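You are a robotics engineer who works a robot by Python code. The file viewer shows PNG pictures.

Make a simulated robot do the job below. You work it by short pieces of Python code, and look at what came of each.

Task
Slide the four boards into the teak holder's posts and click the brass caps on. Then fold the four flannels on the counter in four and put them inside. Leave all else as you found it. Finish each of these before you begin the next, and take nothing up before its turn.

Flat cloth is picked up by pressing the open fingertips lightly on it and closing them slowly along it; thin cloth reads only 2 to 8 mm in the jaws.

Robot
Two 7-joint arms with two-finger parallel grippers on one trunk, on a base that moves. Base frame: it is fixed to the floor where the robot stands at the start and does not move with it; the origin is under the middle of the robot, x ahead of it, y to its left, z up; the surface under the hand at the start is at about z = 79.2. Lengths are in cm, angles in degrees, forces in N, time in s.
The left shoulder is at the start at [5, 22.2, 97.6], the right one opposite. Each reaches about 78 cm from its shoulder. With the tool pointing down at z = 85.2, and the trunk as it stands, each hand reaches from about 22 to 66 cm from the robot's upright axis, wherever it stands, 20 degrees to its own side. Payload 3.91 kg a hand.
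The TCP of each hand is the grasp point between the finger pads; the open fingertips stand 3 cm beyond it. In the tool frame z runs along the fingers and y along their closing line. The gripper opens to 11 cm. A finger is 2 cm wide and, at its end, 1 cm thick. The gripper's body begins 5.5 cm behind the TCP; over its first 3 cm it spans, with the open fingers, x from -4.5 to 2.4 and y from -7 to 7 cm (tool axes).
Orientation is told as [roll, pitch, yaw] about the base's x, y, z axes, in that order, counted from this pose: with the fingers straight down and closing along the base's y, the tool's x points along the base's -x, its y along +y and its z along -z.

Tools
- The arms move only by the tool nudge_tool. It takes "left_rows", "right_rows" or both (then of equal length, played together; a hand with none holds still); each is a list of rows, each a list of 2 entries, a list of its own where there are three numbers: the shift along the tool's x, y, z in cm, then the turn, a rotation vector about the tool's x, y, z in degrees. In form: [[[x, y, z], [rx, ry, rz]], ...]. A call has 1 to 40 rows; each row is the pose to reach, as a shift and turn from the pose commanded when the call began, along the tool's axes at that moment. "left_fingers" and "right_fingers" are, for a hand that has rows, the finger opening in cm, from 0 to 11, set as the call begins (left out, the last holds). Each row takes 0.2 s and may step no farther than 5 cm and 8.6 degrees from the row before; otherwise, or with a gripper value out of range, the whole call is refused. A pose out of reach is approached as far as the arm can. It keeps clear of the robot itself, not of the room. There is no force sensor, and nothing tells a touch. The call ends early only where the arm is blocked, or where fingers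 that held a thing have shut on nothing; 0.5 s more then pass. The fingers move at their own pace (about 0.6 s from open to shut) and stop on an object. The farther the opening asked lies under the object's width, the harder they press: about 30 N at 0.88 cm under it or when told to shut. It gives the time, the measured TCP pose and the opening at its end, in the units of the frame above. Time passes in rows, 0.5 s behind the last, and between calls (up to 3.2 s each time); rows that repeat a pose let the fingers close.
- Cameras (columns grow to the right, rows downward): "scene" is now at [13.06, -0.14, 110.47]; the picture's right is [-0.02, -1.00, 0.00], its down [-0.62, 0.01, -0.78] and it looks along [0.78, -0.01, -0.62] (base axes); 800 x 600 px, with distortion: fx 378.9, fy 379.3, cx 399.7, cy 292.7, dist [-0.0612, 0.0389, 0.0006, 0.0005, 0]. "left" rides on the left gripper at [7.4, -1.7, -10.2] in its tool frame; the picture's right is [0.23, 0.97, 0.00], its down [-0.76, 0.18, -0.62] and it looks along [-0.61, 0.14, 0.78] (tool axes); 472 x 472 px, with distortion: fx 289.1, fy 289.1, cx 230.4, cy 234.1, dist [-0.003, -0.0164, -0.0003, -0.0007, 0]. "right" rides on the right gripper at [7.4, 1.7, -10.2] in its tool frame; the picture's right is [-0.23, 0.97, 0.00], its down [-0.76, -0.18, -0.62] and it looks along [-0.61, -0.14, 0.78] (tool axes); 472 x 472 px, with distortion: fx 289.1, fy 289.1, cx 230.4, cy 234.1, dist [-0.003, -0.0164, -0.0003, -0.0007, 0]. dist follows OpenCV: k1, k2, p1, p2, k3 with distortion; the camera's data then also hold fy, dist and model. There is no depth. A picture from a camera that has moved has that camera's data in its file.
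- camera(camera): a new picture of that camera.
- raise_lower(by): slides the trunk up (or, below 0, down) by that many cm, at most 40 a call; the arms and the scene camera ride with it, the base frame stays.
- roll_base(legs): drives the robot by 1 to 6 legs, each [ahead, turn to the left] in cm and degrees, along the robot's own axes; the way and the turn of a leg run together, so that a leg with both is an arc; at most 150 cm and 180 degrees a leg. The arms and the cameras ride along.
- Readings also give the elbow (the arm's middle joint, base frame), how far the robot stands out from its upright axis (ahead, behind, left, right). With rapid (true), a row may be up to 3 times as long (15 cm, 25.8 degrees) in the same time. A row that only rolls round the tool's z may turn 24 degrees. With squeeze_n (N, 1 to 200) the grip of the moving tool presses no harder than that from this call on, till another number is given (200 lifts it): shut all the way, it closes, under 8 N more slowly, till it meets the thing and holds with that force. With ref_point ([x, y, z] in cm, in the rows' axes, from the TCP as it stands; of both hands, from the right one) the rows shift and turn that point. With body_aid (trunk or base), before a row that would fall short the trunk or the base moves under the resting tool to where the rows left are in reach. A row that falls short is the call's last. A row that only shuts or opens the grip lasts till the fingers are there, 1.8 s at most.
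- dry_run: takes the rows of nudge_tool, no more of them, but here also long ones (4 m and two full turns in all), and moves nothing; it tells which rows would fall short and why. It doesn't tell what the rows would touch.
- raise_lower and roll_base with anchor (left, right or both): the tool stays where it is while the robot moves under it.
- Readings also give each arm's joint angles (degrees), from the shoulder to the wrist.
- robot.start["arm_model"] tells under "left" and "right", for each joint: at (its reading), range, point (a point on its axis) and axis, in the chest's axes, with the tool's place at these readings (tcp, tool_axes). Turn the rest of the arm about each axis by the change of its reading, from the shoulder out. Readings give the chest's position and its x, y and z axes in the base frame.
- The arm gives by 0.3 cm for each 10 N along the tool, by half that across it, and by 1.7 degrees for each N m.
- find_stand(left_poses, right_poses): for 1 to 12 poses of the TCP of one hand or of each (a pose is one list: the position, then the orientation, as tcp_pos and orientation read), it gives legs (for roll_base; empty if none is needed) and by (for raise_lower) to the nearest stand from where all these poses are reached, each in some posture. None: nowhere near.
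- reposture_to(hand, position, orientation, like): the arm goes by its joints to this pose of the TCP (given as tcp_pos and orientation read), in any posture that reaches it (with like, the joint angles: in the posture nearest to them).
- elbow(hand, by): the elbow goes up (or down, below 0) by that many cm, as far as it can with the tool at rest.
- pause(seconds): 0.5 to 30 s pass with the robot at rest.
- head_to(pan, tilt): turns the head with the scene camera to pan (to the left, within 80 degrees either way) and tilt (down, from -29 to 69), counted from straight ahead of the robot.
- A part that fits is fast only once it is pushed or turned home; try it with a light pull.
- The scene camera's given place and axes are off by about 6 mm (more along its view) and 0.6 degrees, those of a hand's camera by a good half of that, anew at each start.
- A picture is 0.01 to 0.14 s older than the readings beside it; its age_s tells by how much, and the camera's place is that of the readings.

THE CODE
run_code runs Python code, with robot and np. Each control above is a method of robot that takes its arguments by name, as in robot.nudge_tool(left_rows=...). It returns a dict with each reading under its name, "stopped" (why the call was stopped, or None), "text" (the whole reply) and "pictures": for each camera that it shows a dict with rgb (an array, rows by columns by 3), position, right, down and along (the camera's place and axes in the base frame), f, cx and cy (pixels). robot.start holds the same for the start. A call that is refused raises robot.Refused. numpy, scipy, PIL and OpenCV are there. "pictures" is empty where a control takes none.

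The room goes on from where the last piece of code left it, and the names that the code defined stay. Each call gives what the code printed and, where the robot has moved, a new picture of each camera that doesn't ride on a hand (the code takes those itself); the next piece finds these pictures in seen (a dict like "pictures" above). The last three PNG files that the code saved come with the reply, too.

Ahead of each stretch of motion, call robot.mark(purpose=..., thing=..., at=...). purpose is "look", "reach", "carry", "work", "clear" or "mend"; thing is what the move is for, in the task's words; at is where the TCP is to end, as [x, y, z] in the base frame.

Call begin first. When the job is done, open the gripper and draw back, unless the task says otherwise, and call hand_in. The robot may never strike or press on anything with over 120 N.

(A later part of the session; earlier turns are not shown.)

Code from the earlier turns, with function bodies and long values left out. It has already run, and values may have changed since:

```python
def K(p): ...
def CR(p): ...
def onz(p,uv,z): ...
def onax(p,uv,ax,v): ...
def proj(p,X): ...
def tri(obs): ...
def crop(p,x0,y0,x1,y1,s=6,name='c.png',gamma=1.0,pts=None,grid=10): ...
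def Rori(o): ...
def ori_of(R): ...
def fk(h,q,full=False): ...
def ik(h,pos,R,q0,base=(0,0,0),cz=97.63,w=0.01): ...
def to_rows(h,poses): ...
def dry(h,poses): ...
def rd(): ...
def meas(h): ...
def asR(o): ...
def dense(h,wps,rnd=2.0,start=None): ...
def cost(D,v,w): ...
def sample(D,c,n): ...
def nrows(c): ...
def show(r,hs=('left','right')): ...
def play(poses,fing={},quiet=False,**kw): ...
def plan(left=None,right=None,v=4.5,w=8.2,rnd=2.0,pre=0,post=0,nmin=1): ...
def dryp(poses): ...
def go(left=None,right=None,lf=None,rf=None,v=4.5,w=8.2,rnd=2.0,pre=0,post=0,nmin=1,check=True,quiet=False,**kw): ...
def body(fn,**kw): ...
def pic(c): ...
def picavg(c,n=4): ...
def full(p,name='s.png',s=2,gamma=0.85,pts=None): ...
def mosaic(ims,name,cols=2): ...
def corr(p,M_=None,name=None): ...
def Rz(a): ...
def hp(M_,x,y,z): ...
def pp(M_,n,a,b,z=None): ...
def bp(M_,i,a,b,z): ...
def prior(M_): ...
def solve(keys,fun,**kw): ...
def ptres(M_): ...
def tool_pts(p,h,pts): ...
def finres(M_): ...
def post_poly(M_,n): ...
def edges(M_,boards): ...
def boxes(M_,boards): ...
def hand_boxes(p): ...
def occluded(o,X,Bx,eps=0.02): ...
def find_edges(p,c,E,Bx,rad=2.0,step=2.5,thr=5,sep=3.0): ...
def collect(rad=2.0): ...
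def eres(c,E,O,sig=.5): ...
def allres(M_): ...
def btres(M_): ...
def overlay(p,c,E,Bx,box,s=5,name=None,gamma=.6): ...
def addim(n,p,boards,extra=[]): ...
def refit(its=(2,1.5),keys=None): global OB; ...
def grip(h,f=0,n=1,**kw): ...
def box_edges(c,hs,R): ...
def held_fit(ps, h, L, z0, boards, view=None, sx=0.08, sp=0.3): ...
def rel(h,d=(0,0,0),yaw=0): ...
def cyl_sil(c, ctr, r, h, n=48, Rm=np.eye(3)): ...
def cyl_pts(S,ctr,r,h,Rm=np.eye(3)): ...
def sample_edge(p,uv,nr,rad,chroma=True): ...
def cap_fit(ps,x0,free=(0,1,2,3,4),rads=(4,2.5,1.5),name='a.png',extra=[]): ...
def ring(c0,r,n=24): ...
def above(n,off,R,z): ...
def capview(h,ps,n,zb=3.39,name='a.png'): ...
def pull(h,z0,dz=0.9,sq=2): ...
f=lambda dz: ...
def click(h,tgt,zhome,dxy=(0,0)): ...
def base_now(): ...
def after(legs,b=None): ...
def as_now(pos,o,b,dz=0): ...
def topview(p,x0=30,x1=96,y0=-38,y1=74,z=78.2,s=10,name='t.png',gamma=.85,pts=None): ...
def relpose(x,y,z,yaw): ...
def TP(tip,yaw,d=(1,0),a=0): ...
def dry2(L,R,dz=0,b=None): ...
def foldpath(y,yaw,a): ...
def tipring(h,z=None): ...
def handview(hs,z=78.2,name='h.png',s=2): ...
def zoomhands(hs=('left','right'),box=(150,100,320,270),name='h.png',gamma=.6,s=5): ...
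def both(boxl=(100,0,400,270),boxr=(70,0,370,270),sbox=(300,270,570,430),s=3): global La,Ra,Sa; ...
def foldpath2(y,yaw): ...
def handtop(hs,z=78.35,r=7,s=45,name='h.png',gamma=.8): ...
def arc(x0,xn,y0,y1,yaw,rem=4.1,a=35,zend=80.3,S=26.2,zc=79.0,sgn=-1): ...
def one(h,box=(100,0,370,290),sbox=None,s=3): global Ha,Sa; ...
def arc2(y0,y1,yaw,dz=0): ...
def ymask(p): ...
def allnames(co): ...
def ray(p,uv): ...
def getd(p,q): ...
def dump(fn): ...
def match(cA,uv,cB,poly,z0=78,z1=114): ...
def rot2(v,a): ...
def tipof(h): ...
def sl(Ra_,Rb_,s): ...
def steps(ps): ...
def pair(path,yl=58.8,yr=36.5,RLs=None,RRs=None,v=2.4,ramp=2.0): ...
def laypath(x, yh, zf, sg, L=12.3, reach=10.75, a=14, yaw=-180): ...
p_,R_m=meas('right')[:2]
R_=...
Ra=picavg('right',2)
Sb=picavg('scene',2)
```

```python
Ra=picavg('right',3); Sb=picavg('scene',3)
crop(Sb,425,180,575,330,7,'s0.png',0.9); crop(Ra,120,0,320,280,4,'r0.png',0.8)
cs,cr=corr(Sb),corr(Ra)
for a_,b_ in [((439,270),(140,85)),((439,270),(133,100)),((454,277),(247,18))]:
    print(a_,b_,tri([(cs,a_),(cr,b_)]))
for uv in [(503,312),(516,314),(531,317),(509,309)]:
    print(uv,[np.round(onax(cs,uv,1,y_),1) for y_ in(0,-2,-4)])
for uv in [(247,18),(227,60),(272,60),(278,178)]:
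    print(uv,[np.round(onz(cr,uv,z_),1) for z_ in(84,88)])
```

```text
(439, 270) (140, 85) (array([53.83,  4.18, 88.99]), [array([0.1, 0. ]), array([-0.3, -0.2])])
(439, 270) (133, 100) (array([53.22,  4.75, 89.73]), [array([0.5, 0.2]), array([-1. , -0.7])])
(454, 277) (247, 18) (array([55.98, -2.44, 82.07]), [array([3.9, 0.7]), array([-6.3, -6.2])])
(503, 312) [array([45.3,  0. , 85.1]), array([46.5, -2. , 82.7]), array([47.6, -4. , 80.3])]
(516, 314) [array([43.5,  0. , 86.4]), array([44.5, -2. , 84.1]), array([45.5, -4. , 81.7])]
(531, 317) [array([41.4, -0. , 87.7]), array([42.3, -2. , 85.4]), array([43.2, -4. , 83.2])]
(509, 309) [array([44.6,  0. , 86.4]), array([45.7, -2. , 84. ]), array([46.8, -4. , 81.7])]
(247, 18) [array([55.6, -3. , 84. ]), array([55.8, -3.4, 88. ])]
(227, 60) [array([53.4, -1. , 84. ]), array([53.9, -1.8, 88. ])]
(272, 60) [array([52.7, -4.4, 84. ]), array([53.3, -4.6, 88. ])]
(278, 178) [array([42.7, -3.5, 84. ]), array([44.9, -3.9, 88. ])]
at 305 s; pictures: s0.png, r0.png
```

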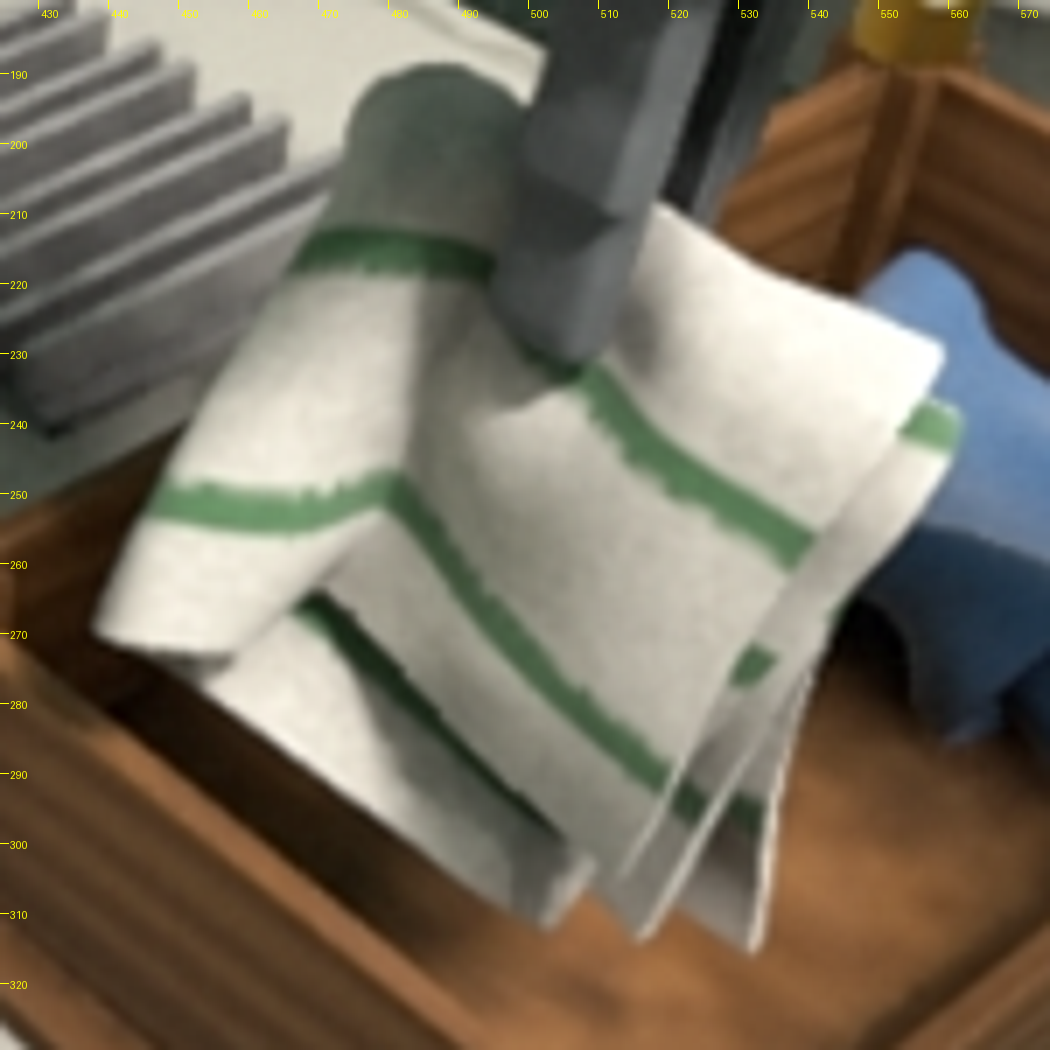

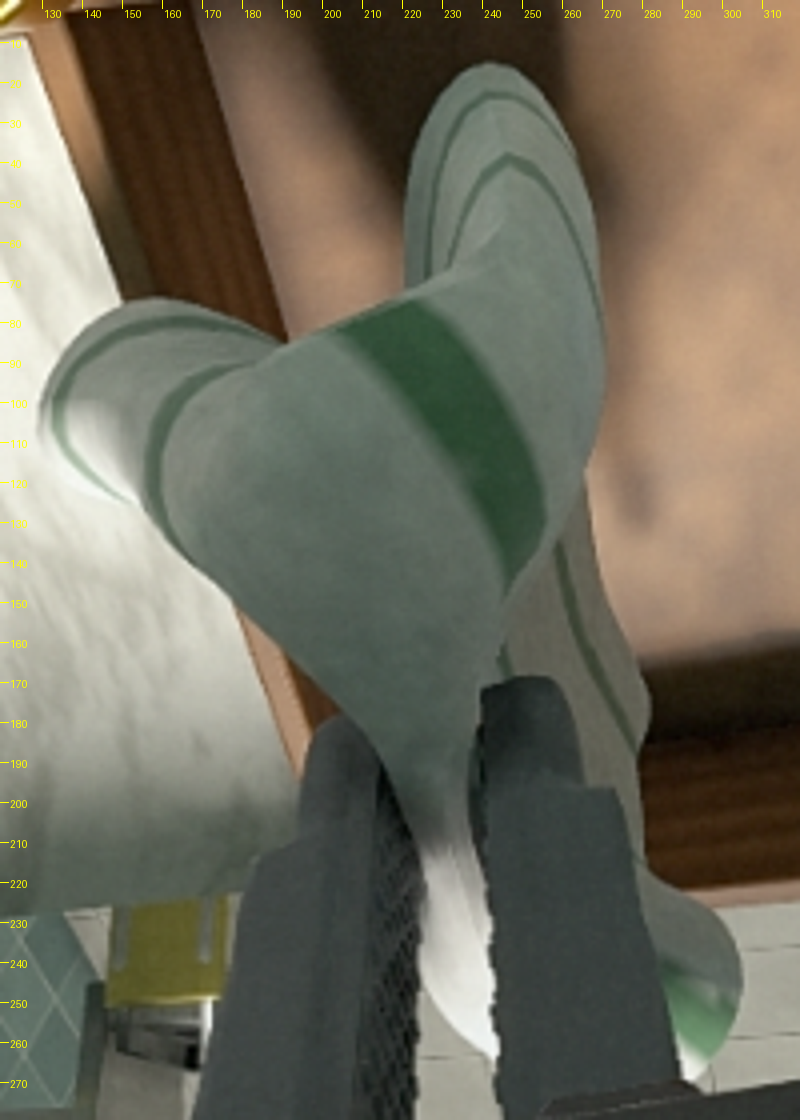

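```python
x_=49.3; d_=(0,-1)
R_=[TP([x_,y_,z_],-180,d_,a_) for y_,z_,a_ in [(-3.3,94.3,6),(-2.9,92.6,6),(0.3,92.2,8),(-0.1,91.0,10),(-4.2,88.2,14),(-7.5,84.5,19),(-9.3,80.8,22)]]
robot.mark(purpose='carry',thing='striped flannel',at=list(np.round(R_[-1][0],1)))
r=go(right=R_,v=1.8,rnd=1.0)
Ra=picavg('right',2); full(Ra,'r0.png',2,0.8)
Sb=picavg('scene',2); crop(Sb,400,170,640,370,5,'s0.png',0.8)
topview(Ra,37,61,-19,5,80,36,'t.png',0.7)
```

```text
right pos [ 49.36 -10.44  83.75] ori [-22.2, 0.2, -179.7] gap 1.07 err [ 0.06 -0.02  0.17] [ 0.2 -0.2  0.3] q [79.5, 93.7, -98.4, 94.6, -67.5, 72.2, -6.8] elb [22.1, -16.1, 110.6]
t 308.7 stopped None chest [17.06, 35.98, 110.94]
at 309 s; pictures: scene, r0.png, s0.png, t.png
```

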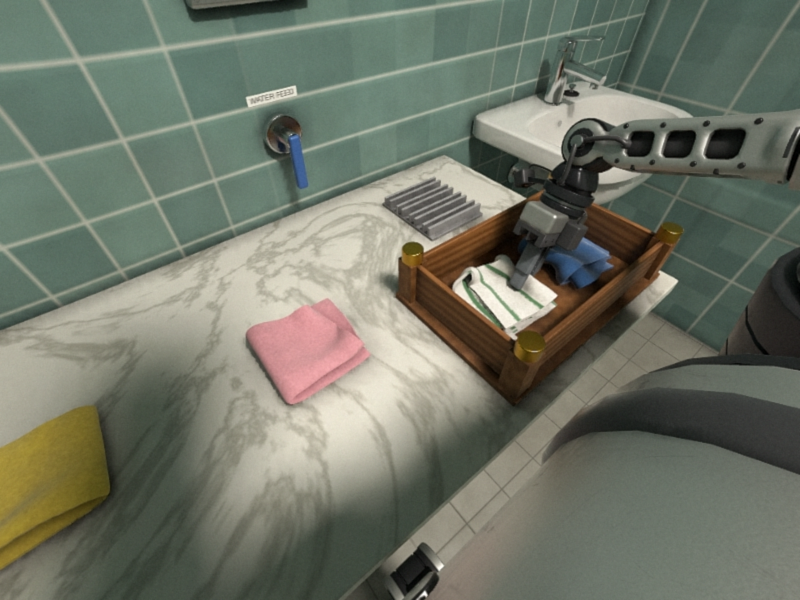

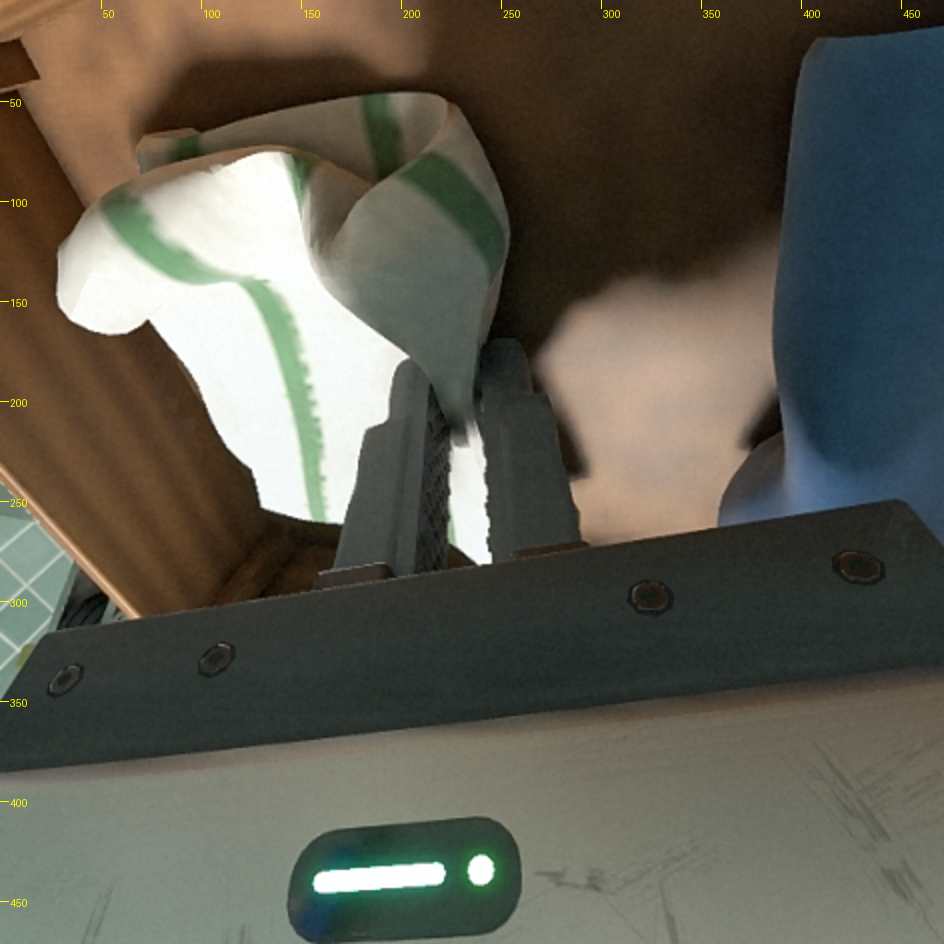

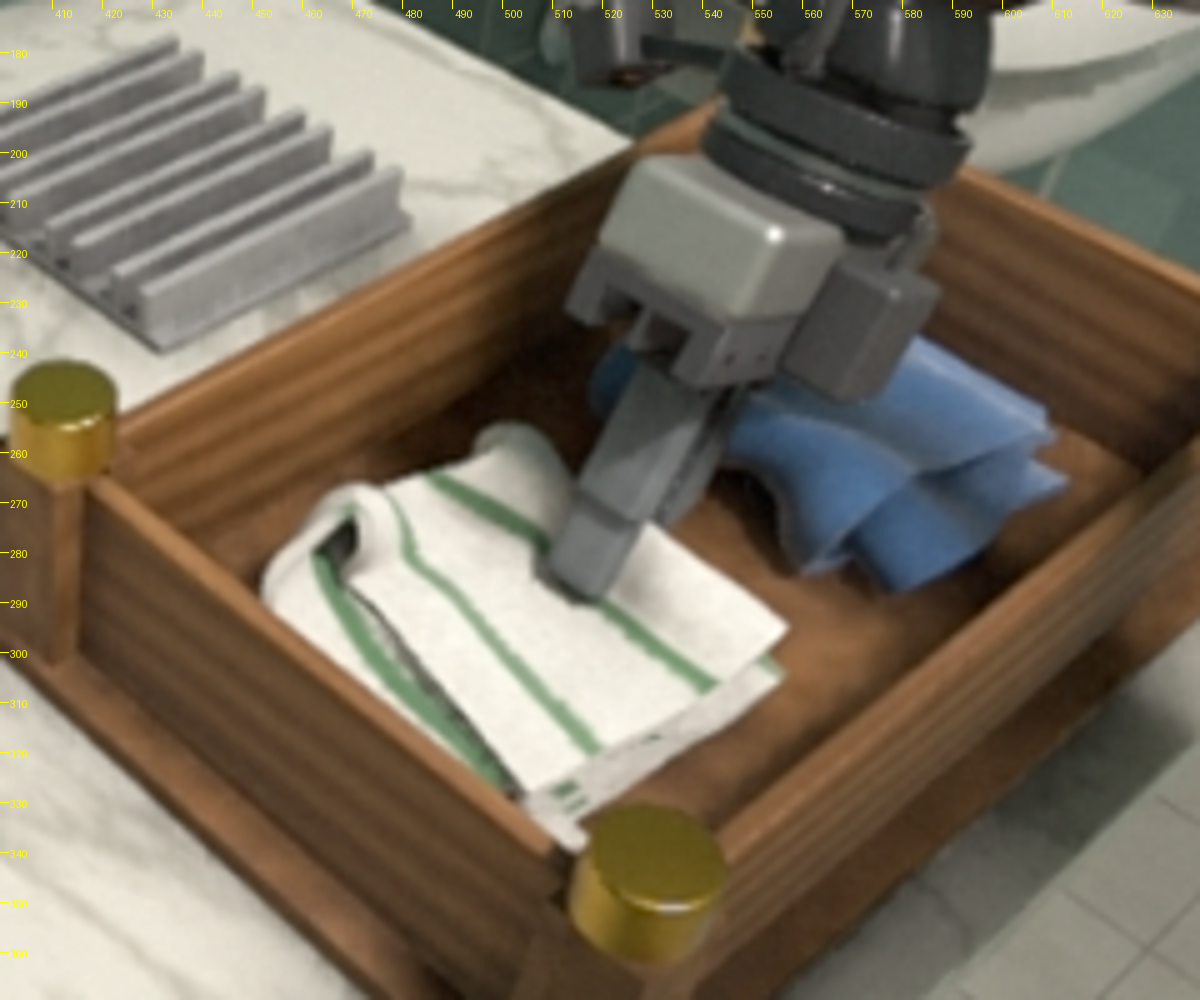

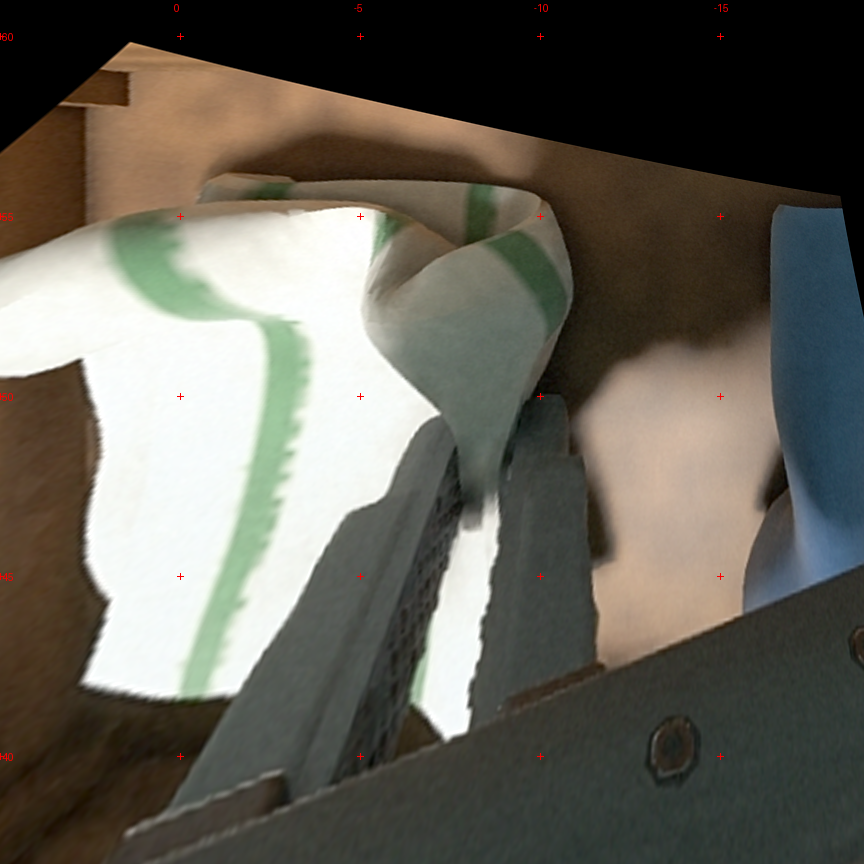

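```python
Ra=picavg('right',8); Sb=picavg('scene',8)
crop(Ra,20,30,260,180,5,'r0.png',0.7)
crop(Sb,440,240,570,350,9,'s0.png',1.3)
```

```text
at 309 s; pictures: r0.png, s0.png
```

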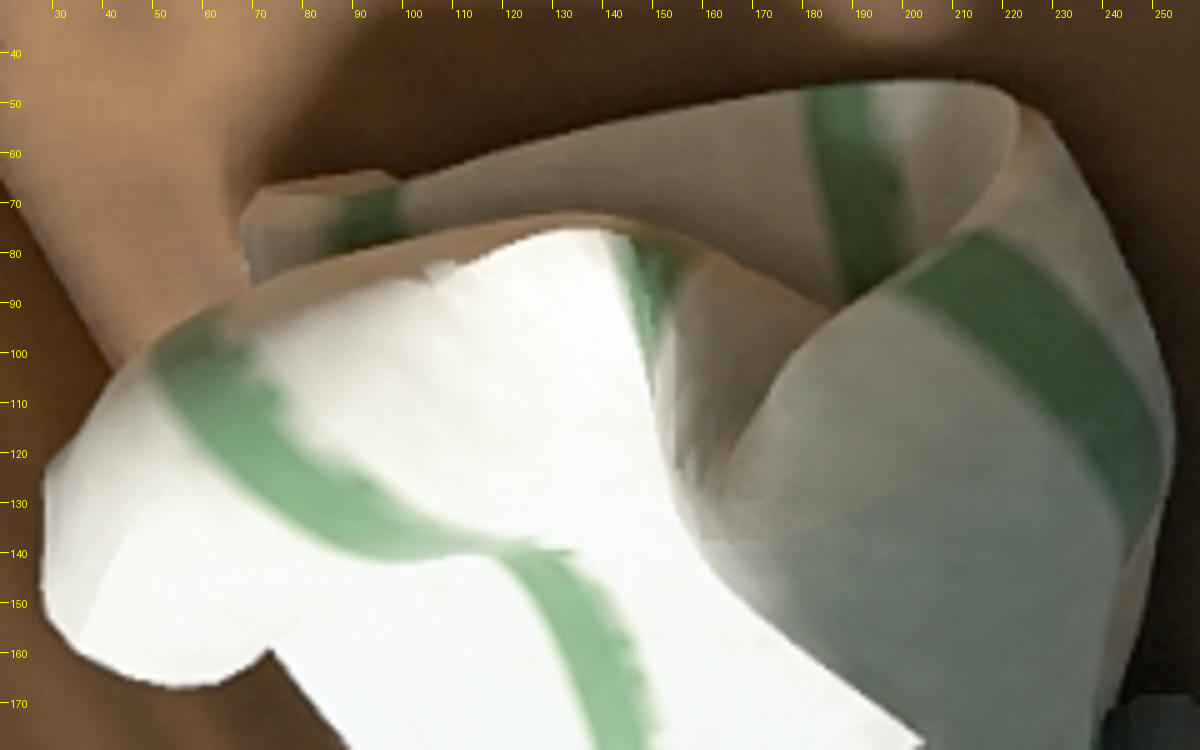

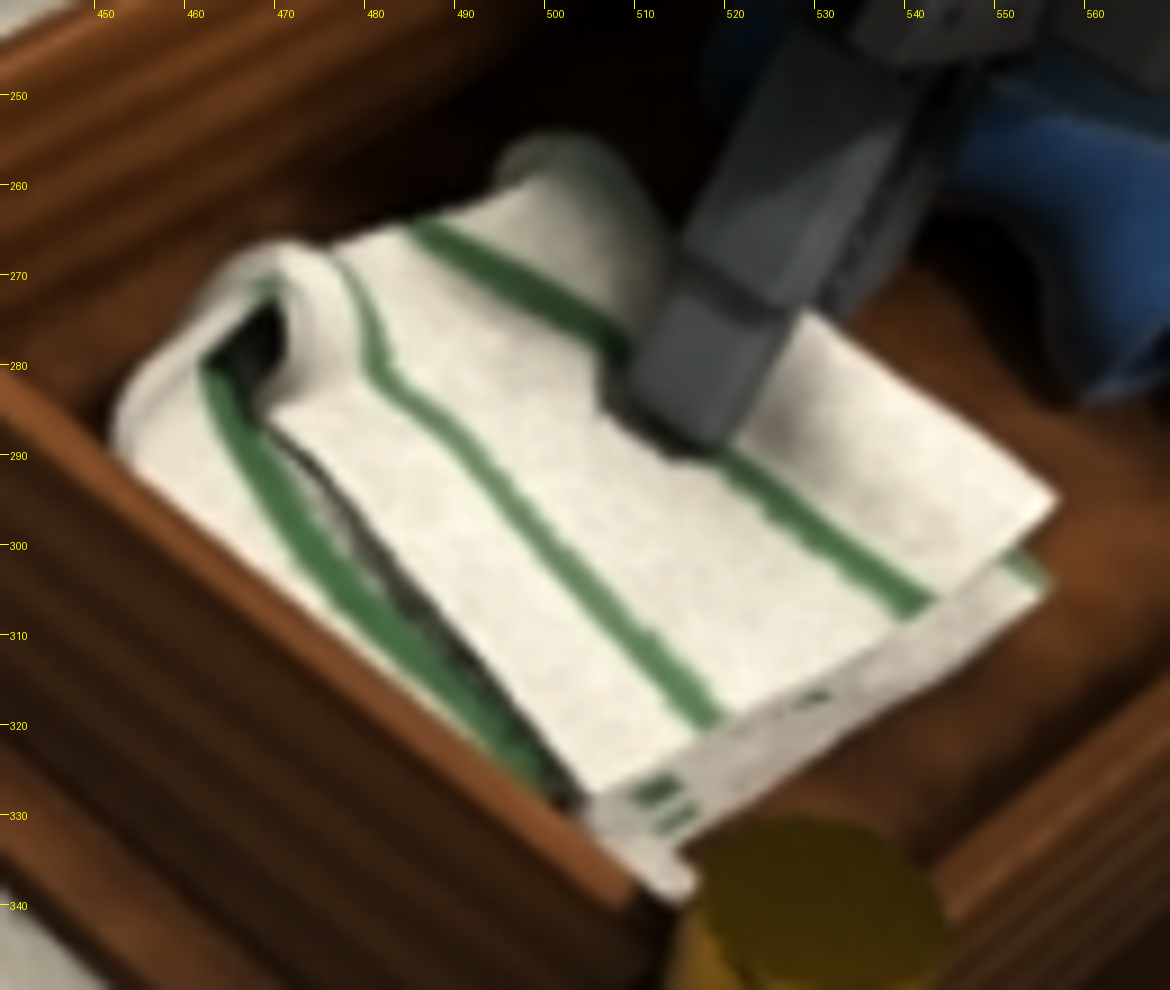

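```python
R_=[TP([x_,y_,z_],-180,d_,a_) for y_,z_,a_ in [(-7.0,85.5,20),(-3.2,91,18),(-0.3,94.8,17)]]
robot.mark(purpose='mend',thing='striped flannel',at=list(np.round(R_[-1][0],1)))
r=go(right=R_,v=2.6,rnd=2)
Ra=picavg('right',3); Sb=picavg('scene',3)
crop(Ra,80,0,330,280,4,'r0.png',0.8)
crop(Sb,400,170,600,350,6,'s0.png',0.9)
```

```text
right pos [49.29 -1.19 97.86] ori [-17.3, -0.3, -179.9] gap 1.05 err [-0.01 -0.01  0.19] [0.3 0.3 0.1] q [88.8, 93.1, -78.7, 115.6, -69.5, 92.3, 24.4] elb [22.4, -16.1, 111.3]
t 310.9 stopped None chest [17.08, 35.98, 110.94]
at 311 s; pictures: scene, r0.png, s0.png
```

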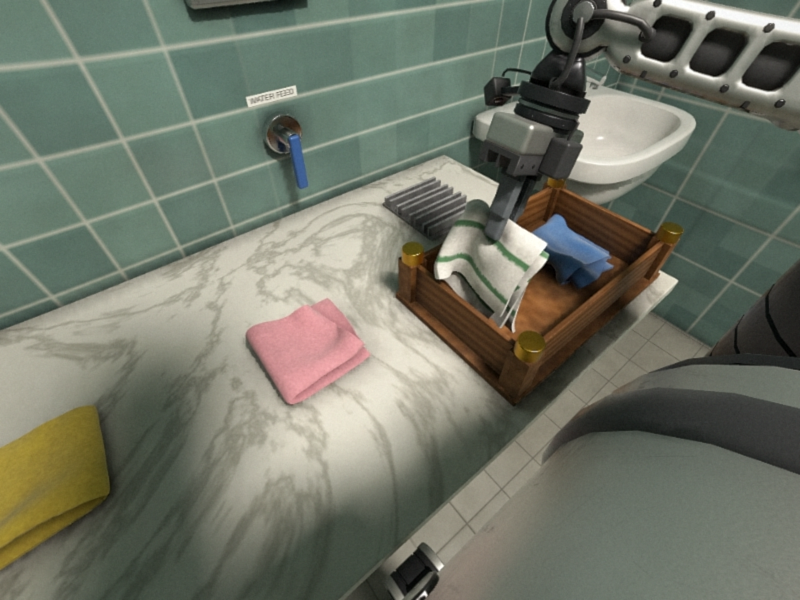

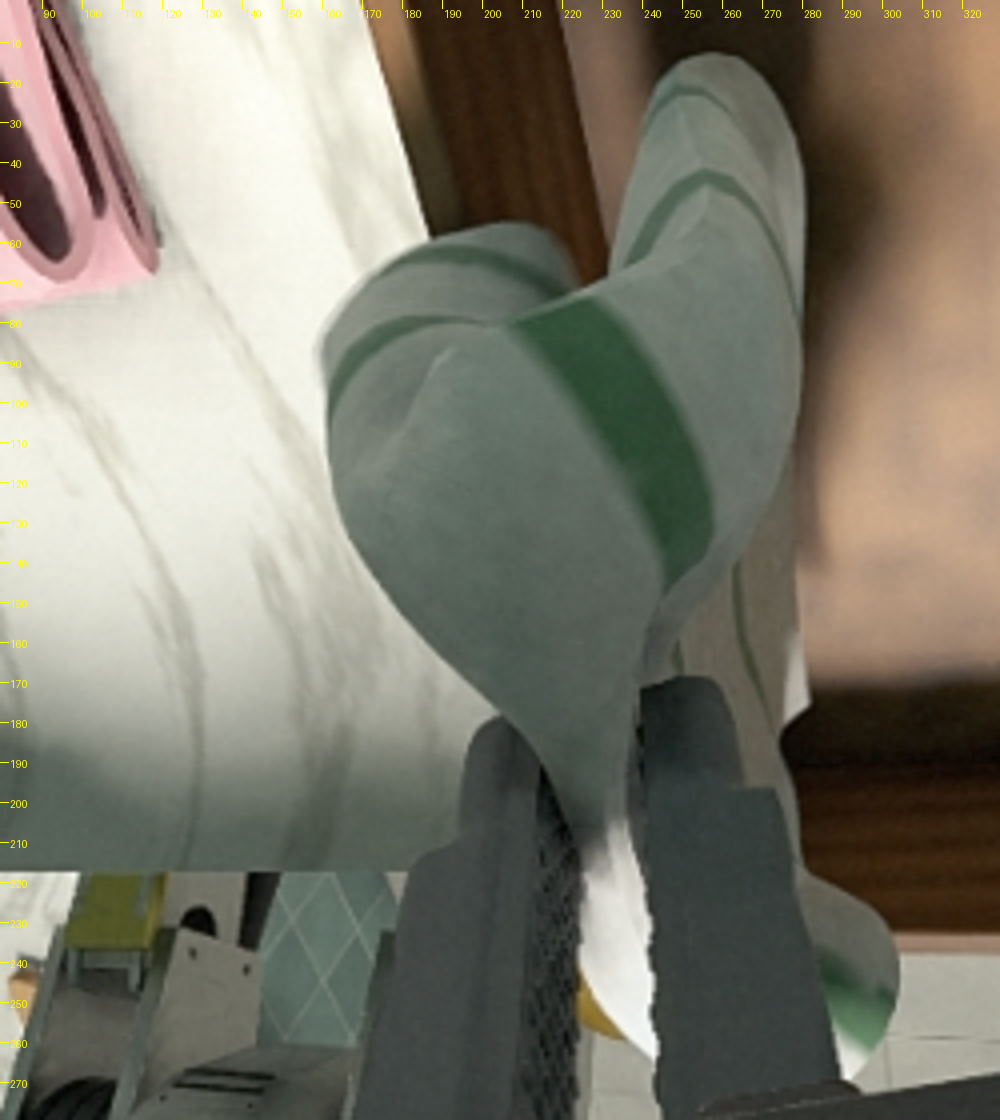

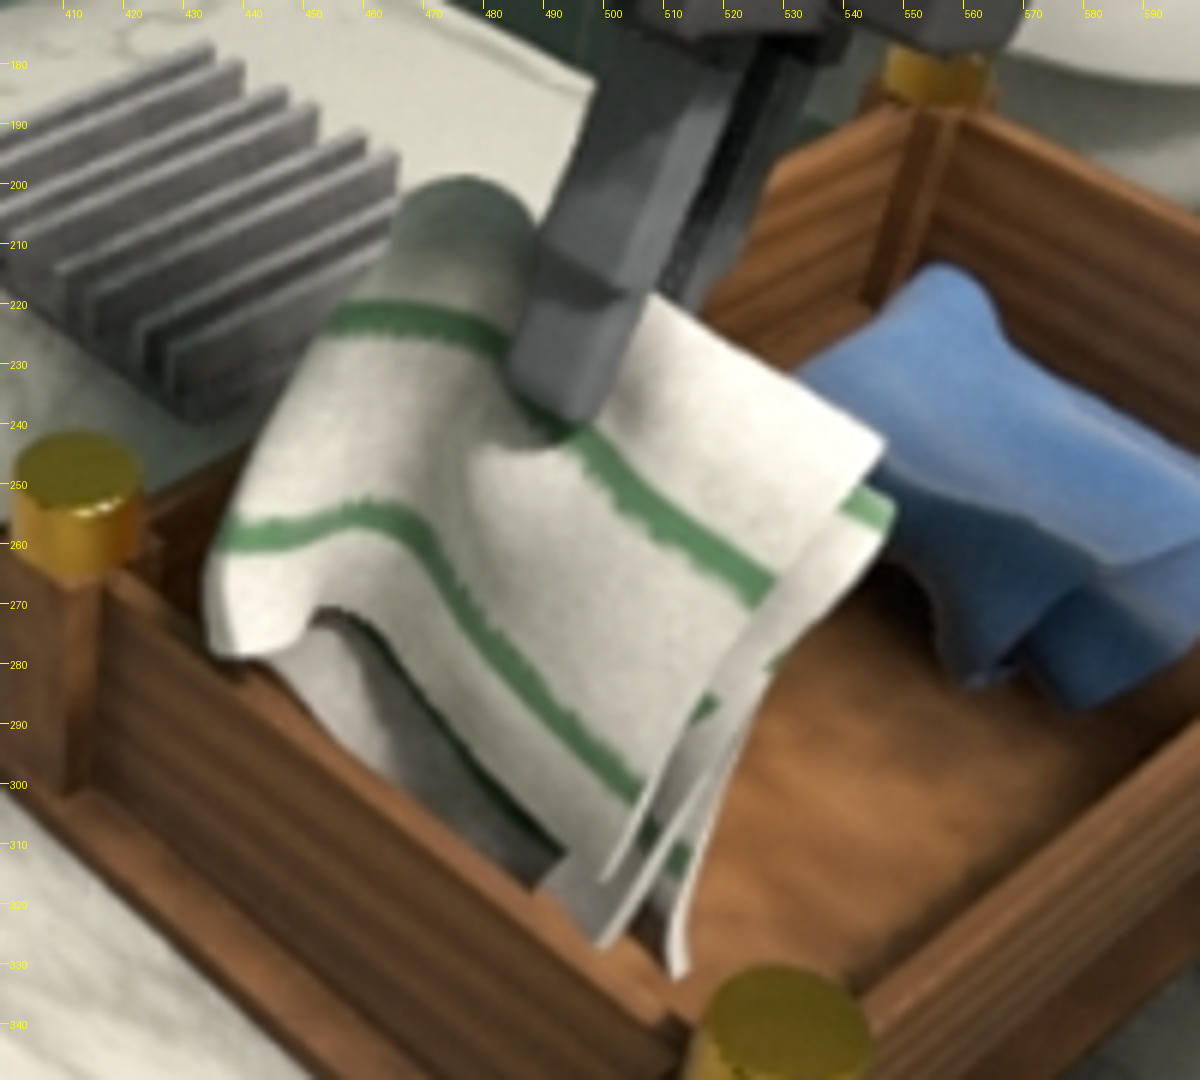

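```python
Ra=picavg('right',3); Sb=picavg('scene',3)
cs,cr=corr(Sb),corr(Ra)
for uv in [(260,13),(280,50),(282,177),(240,30)]:
    print(uv,[np.round(onz(cr,uv,z_),1) for z_ in(81,83)])
print(tri([(cs,(513,332)),(cr,(282,177))]))
crop(Ra,180,0,330,220,4,'r0.png',0.8)
```

```text
(260, 13) [array([55.7,  0.2, 81. ]), array([55.8, -0.3, 83. ])]
(280, 50) [array([53.1, -1. , 81. ]), array([53.4, -1.4, 83. ])]
(282, 177) [array([41.9,  0.2, 81. ]), array([43. , -0.3, 83. ])]
(240, 30) [array([55. ,  1.9, 81. ]), array([55.1,  1.3, 83. ])]
(array([42.96, -0.12, 82.69]), [array([ 1., -0.]), array([-1., -1.])])
at 312 s; pictures: r0.png
```

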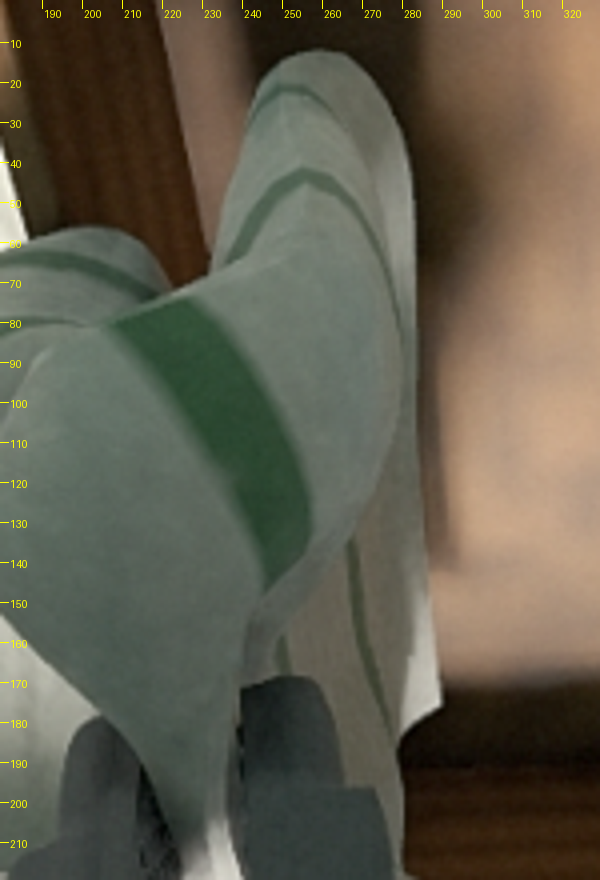

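```python
R_=[TP([x_,y_,z_],-180,d_,a_) for y_,z_,a_ in [(2.2,94.2,18),(2.3,92.8,18),(0.9,91.7,18),(-1.7,90.4,19),(-5.1,87.7,20),(-8.3,84,21),(-9.9,80.8,22)]]
robot.mark(purpose='carry',thing='striped flannel',at=list(np.round(R_[-1][0],1)))
r=go(right=R_,v=1.7,rnd=1.0)
Ra=picavg('right',3); crop(Ra,0,10,330,280,3,'r0.png',0.8)
Sb=picavg('scene',3); crop(Sb,420,220,620,360,6,'s0.png',1.0)
topview(Ra,37,61,-19,5,80,36,'t.png',0.7)
```

```text
right pos [ 49.33 -11.07  83.77] ori [-22.0, -0.3, -179.8] gap 1.07 err [ 0.03 -0.05  0.19] [-0.   0.3  0.2] q [72.8, 93.5, -91.9, 93.2, -67.0, 72.7, -7.7] elb [22.2, -16.1, 110.8]
t 315.7 stopped None chest [17.07, 35.98, 110.94]
at 316 s; pictures: scene, r0.png, s0.png, t.png
```

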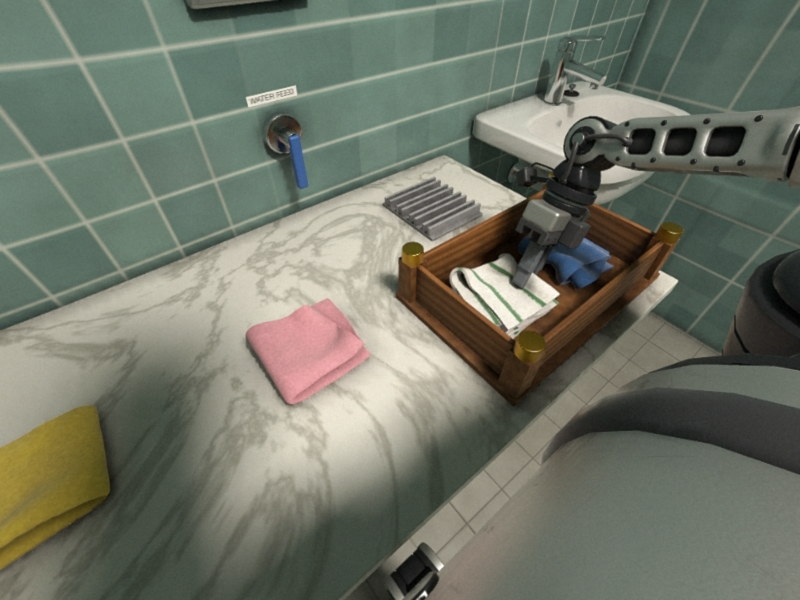

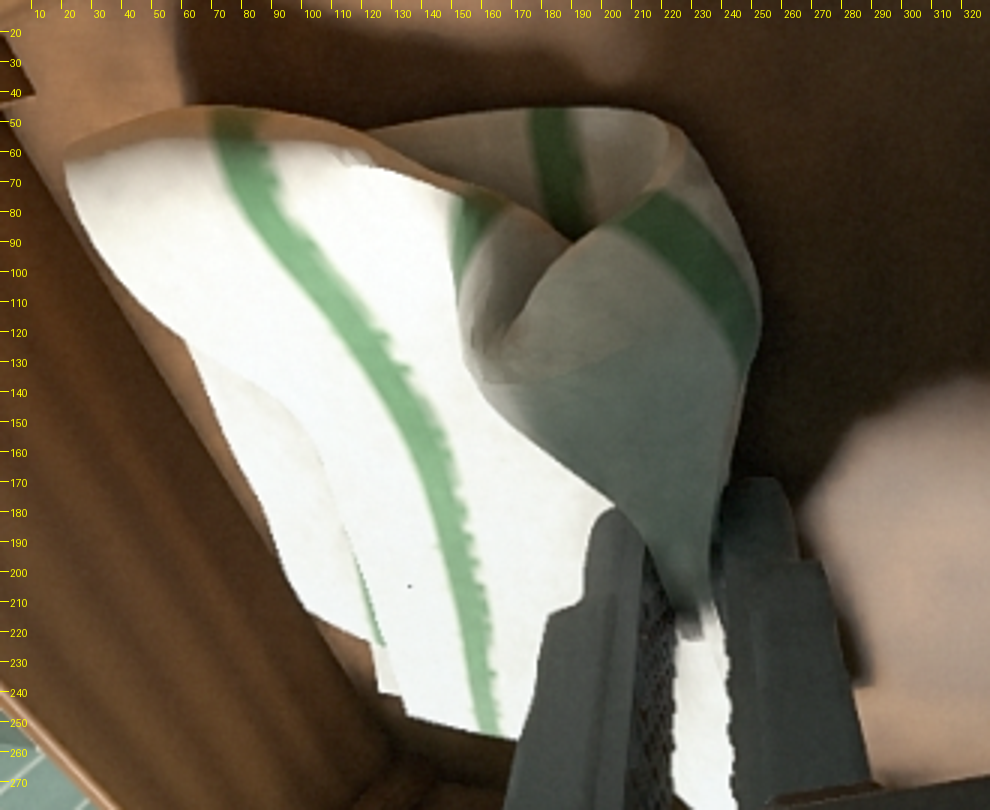

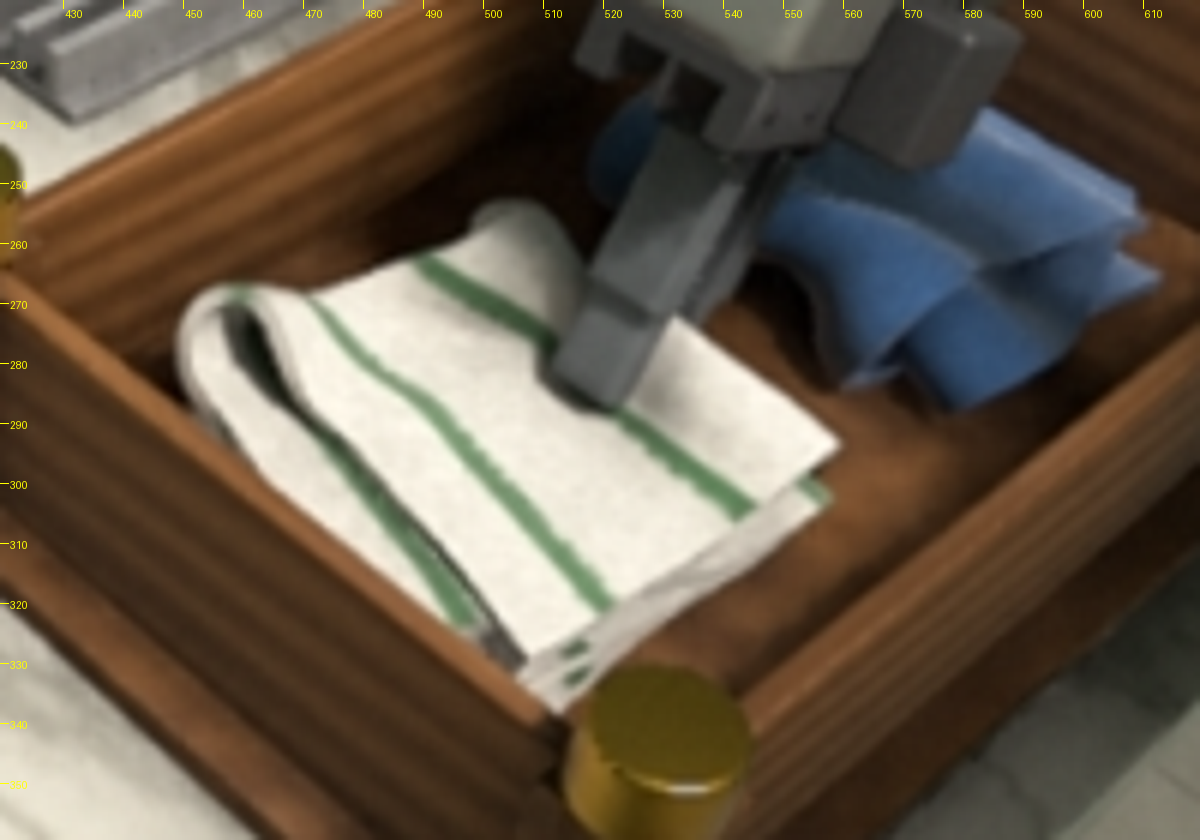

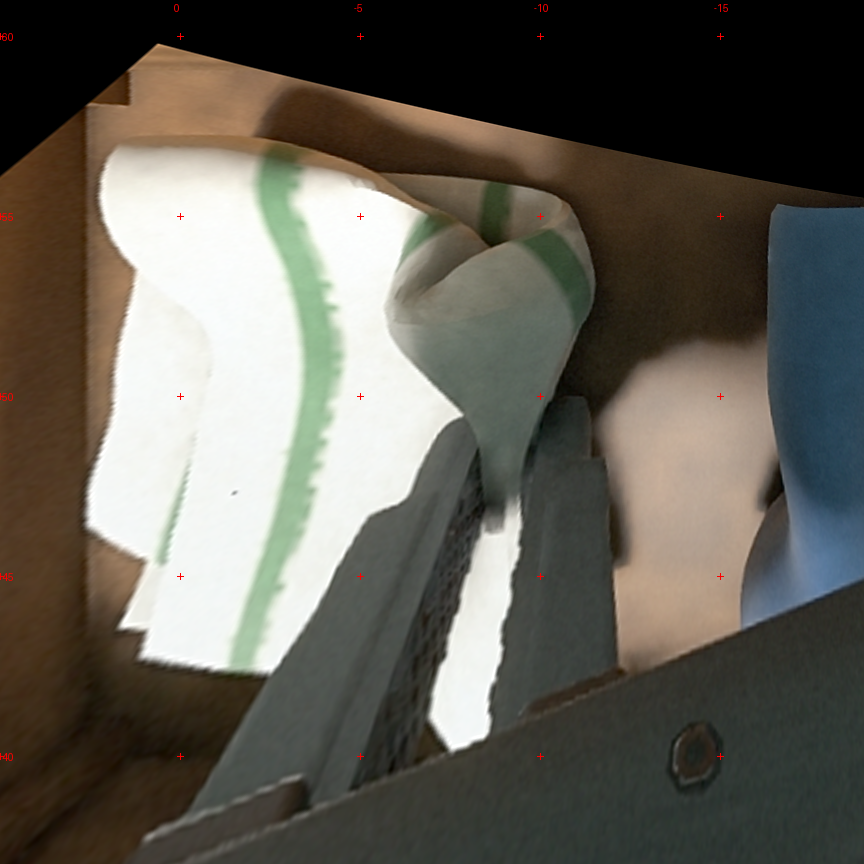

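```python
robot.mark(purpose='clear',thing='striped flannel',at=[51,-7,94])
R_=[TP([x_,-10.1,80.8],-180,d_,21),TP([x_,-11.0,83],-180,d_,16),TP([50,-10.5,87.5],-180,d_,8),TP([51,-6,91.5],-180,d_,2)]
r=go(right=R_,rf=4.4,v=2.4,rnd=1.5,pre=2,squeeze_n=200)
Ra=picavg('right',3); full(Ra,'r0.png',2,0.9)
Sb=picavg('scene',3); crop(Sb,400,180,660,370,5,'s0.png',0.9)
topview(Ra,37,61,-25,5,80.3,32,'t.png',0.8)
```

```text
right pos [51.04 -6.19 94.7 ] ori [-2.2, -0.3, -180.0] gap 4.37 err [ 0.04 -0.09  0.2 ] [ 0.2  0.3 -0. ] q [80.6, 90.4, -75.2, 112.8, -85.8, 94.3, 22.6] elb [23.9, -16.0, 111.2]
t 318.3 stopped None chest [17.09, 35.98, 110.94]
at 318 s; pictures: scene, r0.png, s0.png, t.png
```

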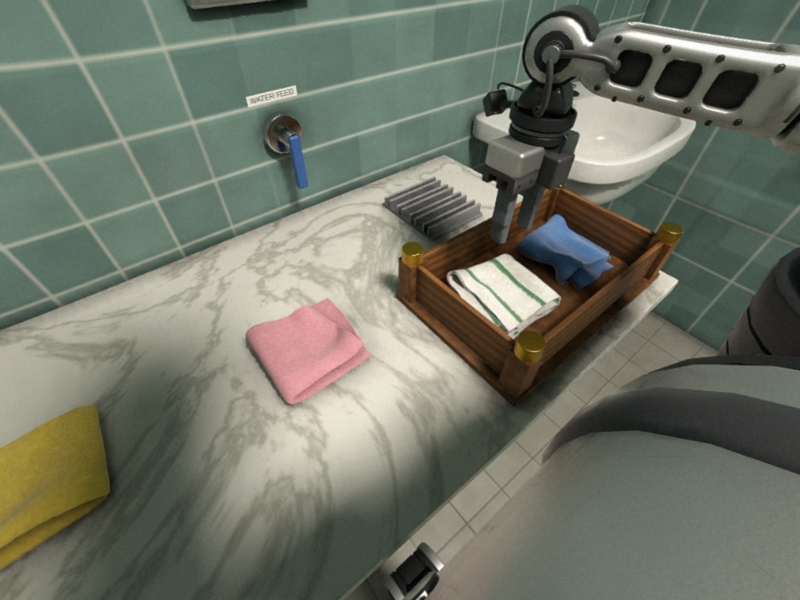

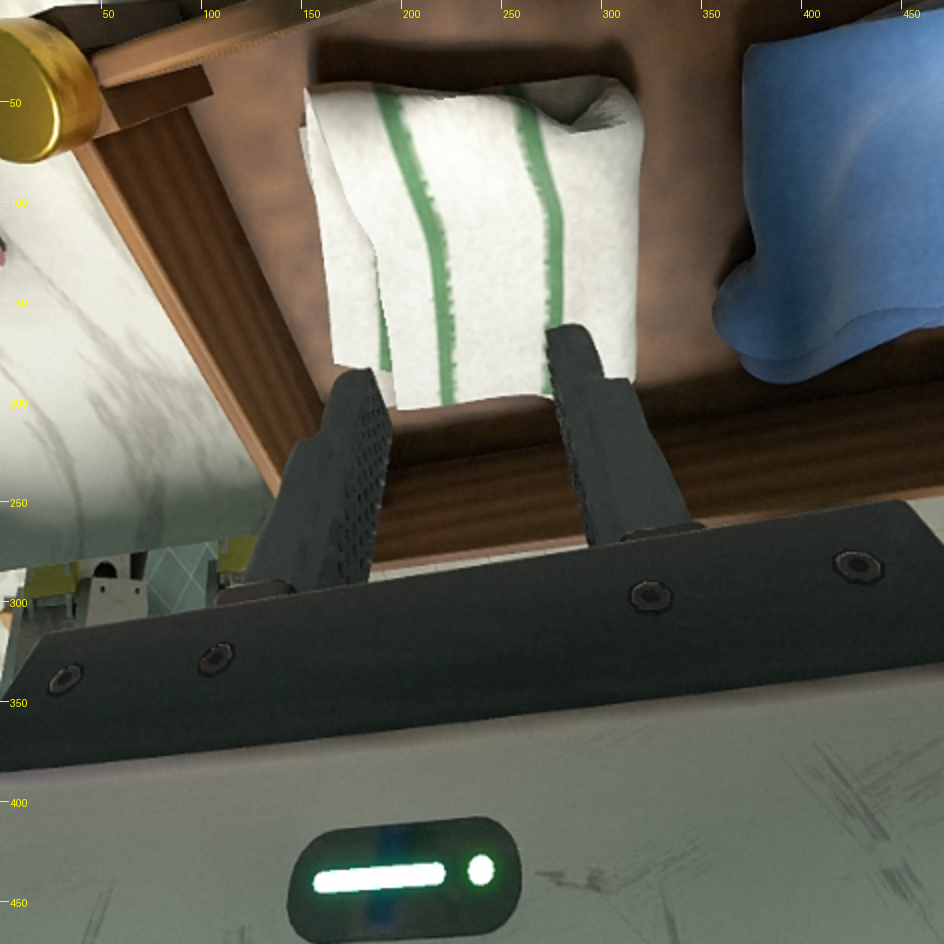

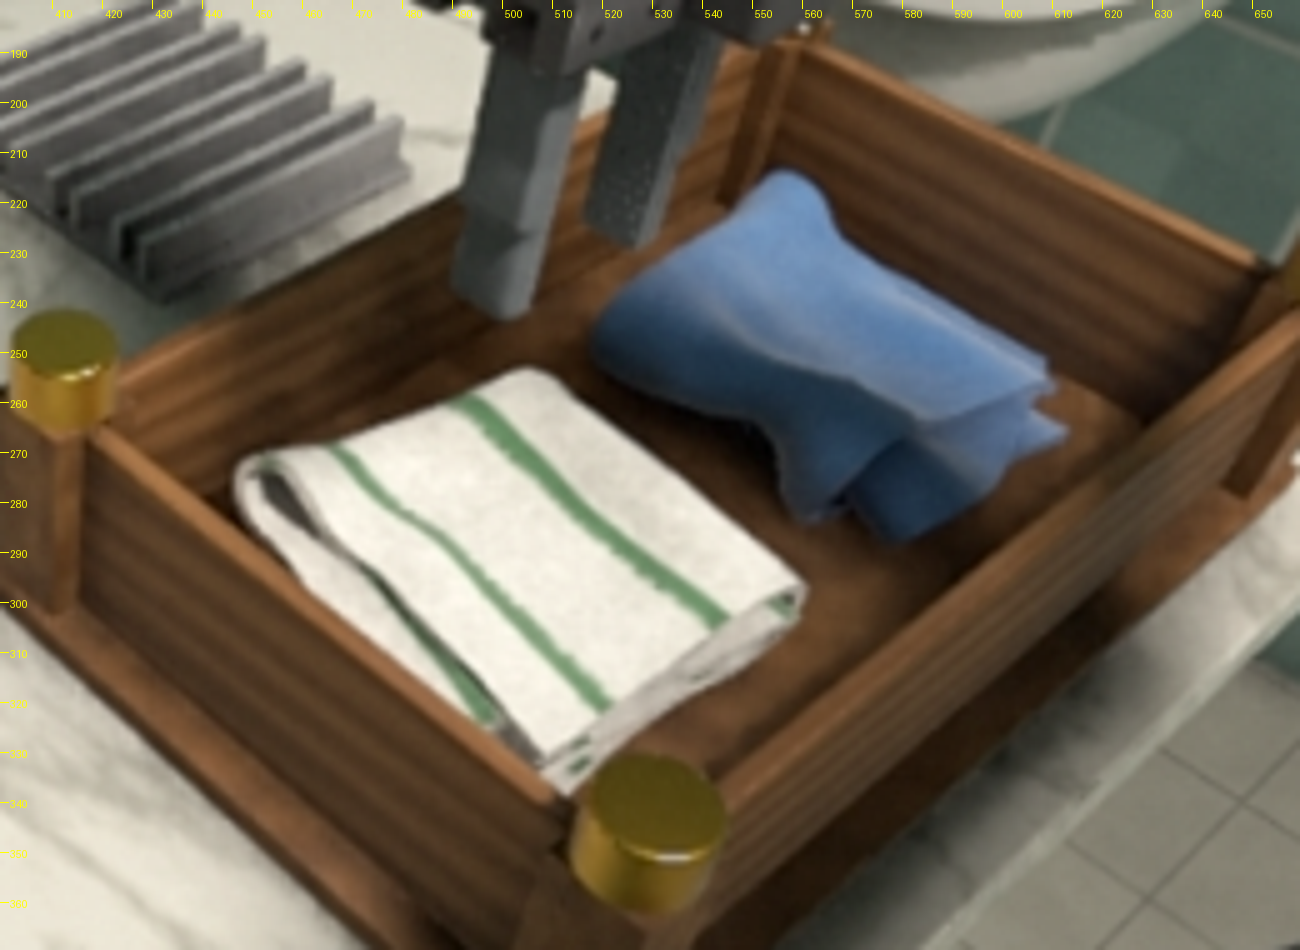

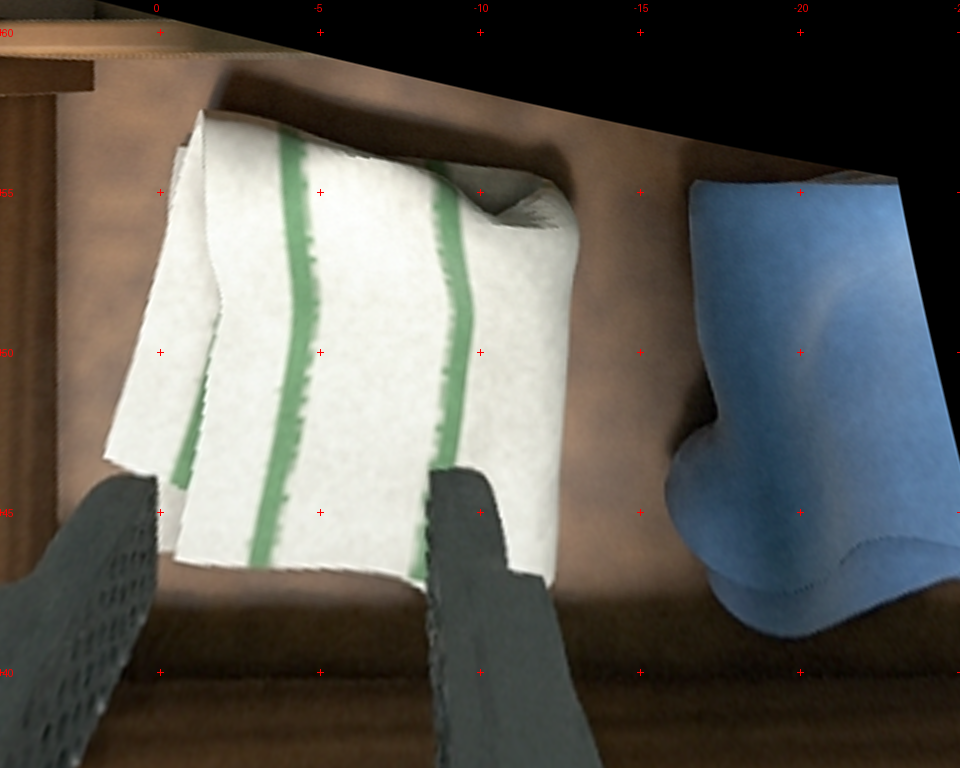

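```python
R_=[TP([54,8,92],-180,(0,1),3),TP([60.5,24,85],-180,(0,1),12),TP([61.3,26.4,82.5],-180,(0,1),14)]
robot.mark(purpose='reach',thing='pink flannel',at=[61.3,27.2,81.3])
r=go(right=R_,v=4.8,rnd=3)
Ra=picavg('right',3); full(Ra,'r0.png',2,0.9)
topview(Ra,51,72,10,34,79.2,36,'t.png',0.9)
Sb=picavg('scene',3); crop(Sb,400,180,660,370,5,'s0.png',0.7)
```

```text
right pos [61.21 27.11 85.61] ori [13.9, -0.3, -179.9] gap 4.37 err [-0.09 -0.02  0.2 ] [0.1 0.3 0.1] q [79.2, 20.7, -88.2, 91.8, -104.4, 101.6, 70.6] elb [50.1, 5.1, 105.2]
t 320.8 stopped None chest [17.07, 35.97, 110.51]
at 321 s; pictures: scene, r0.png, t.png, s0.png
```

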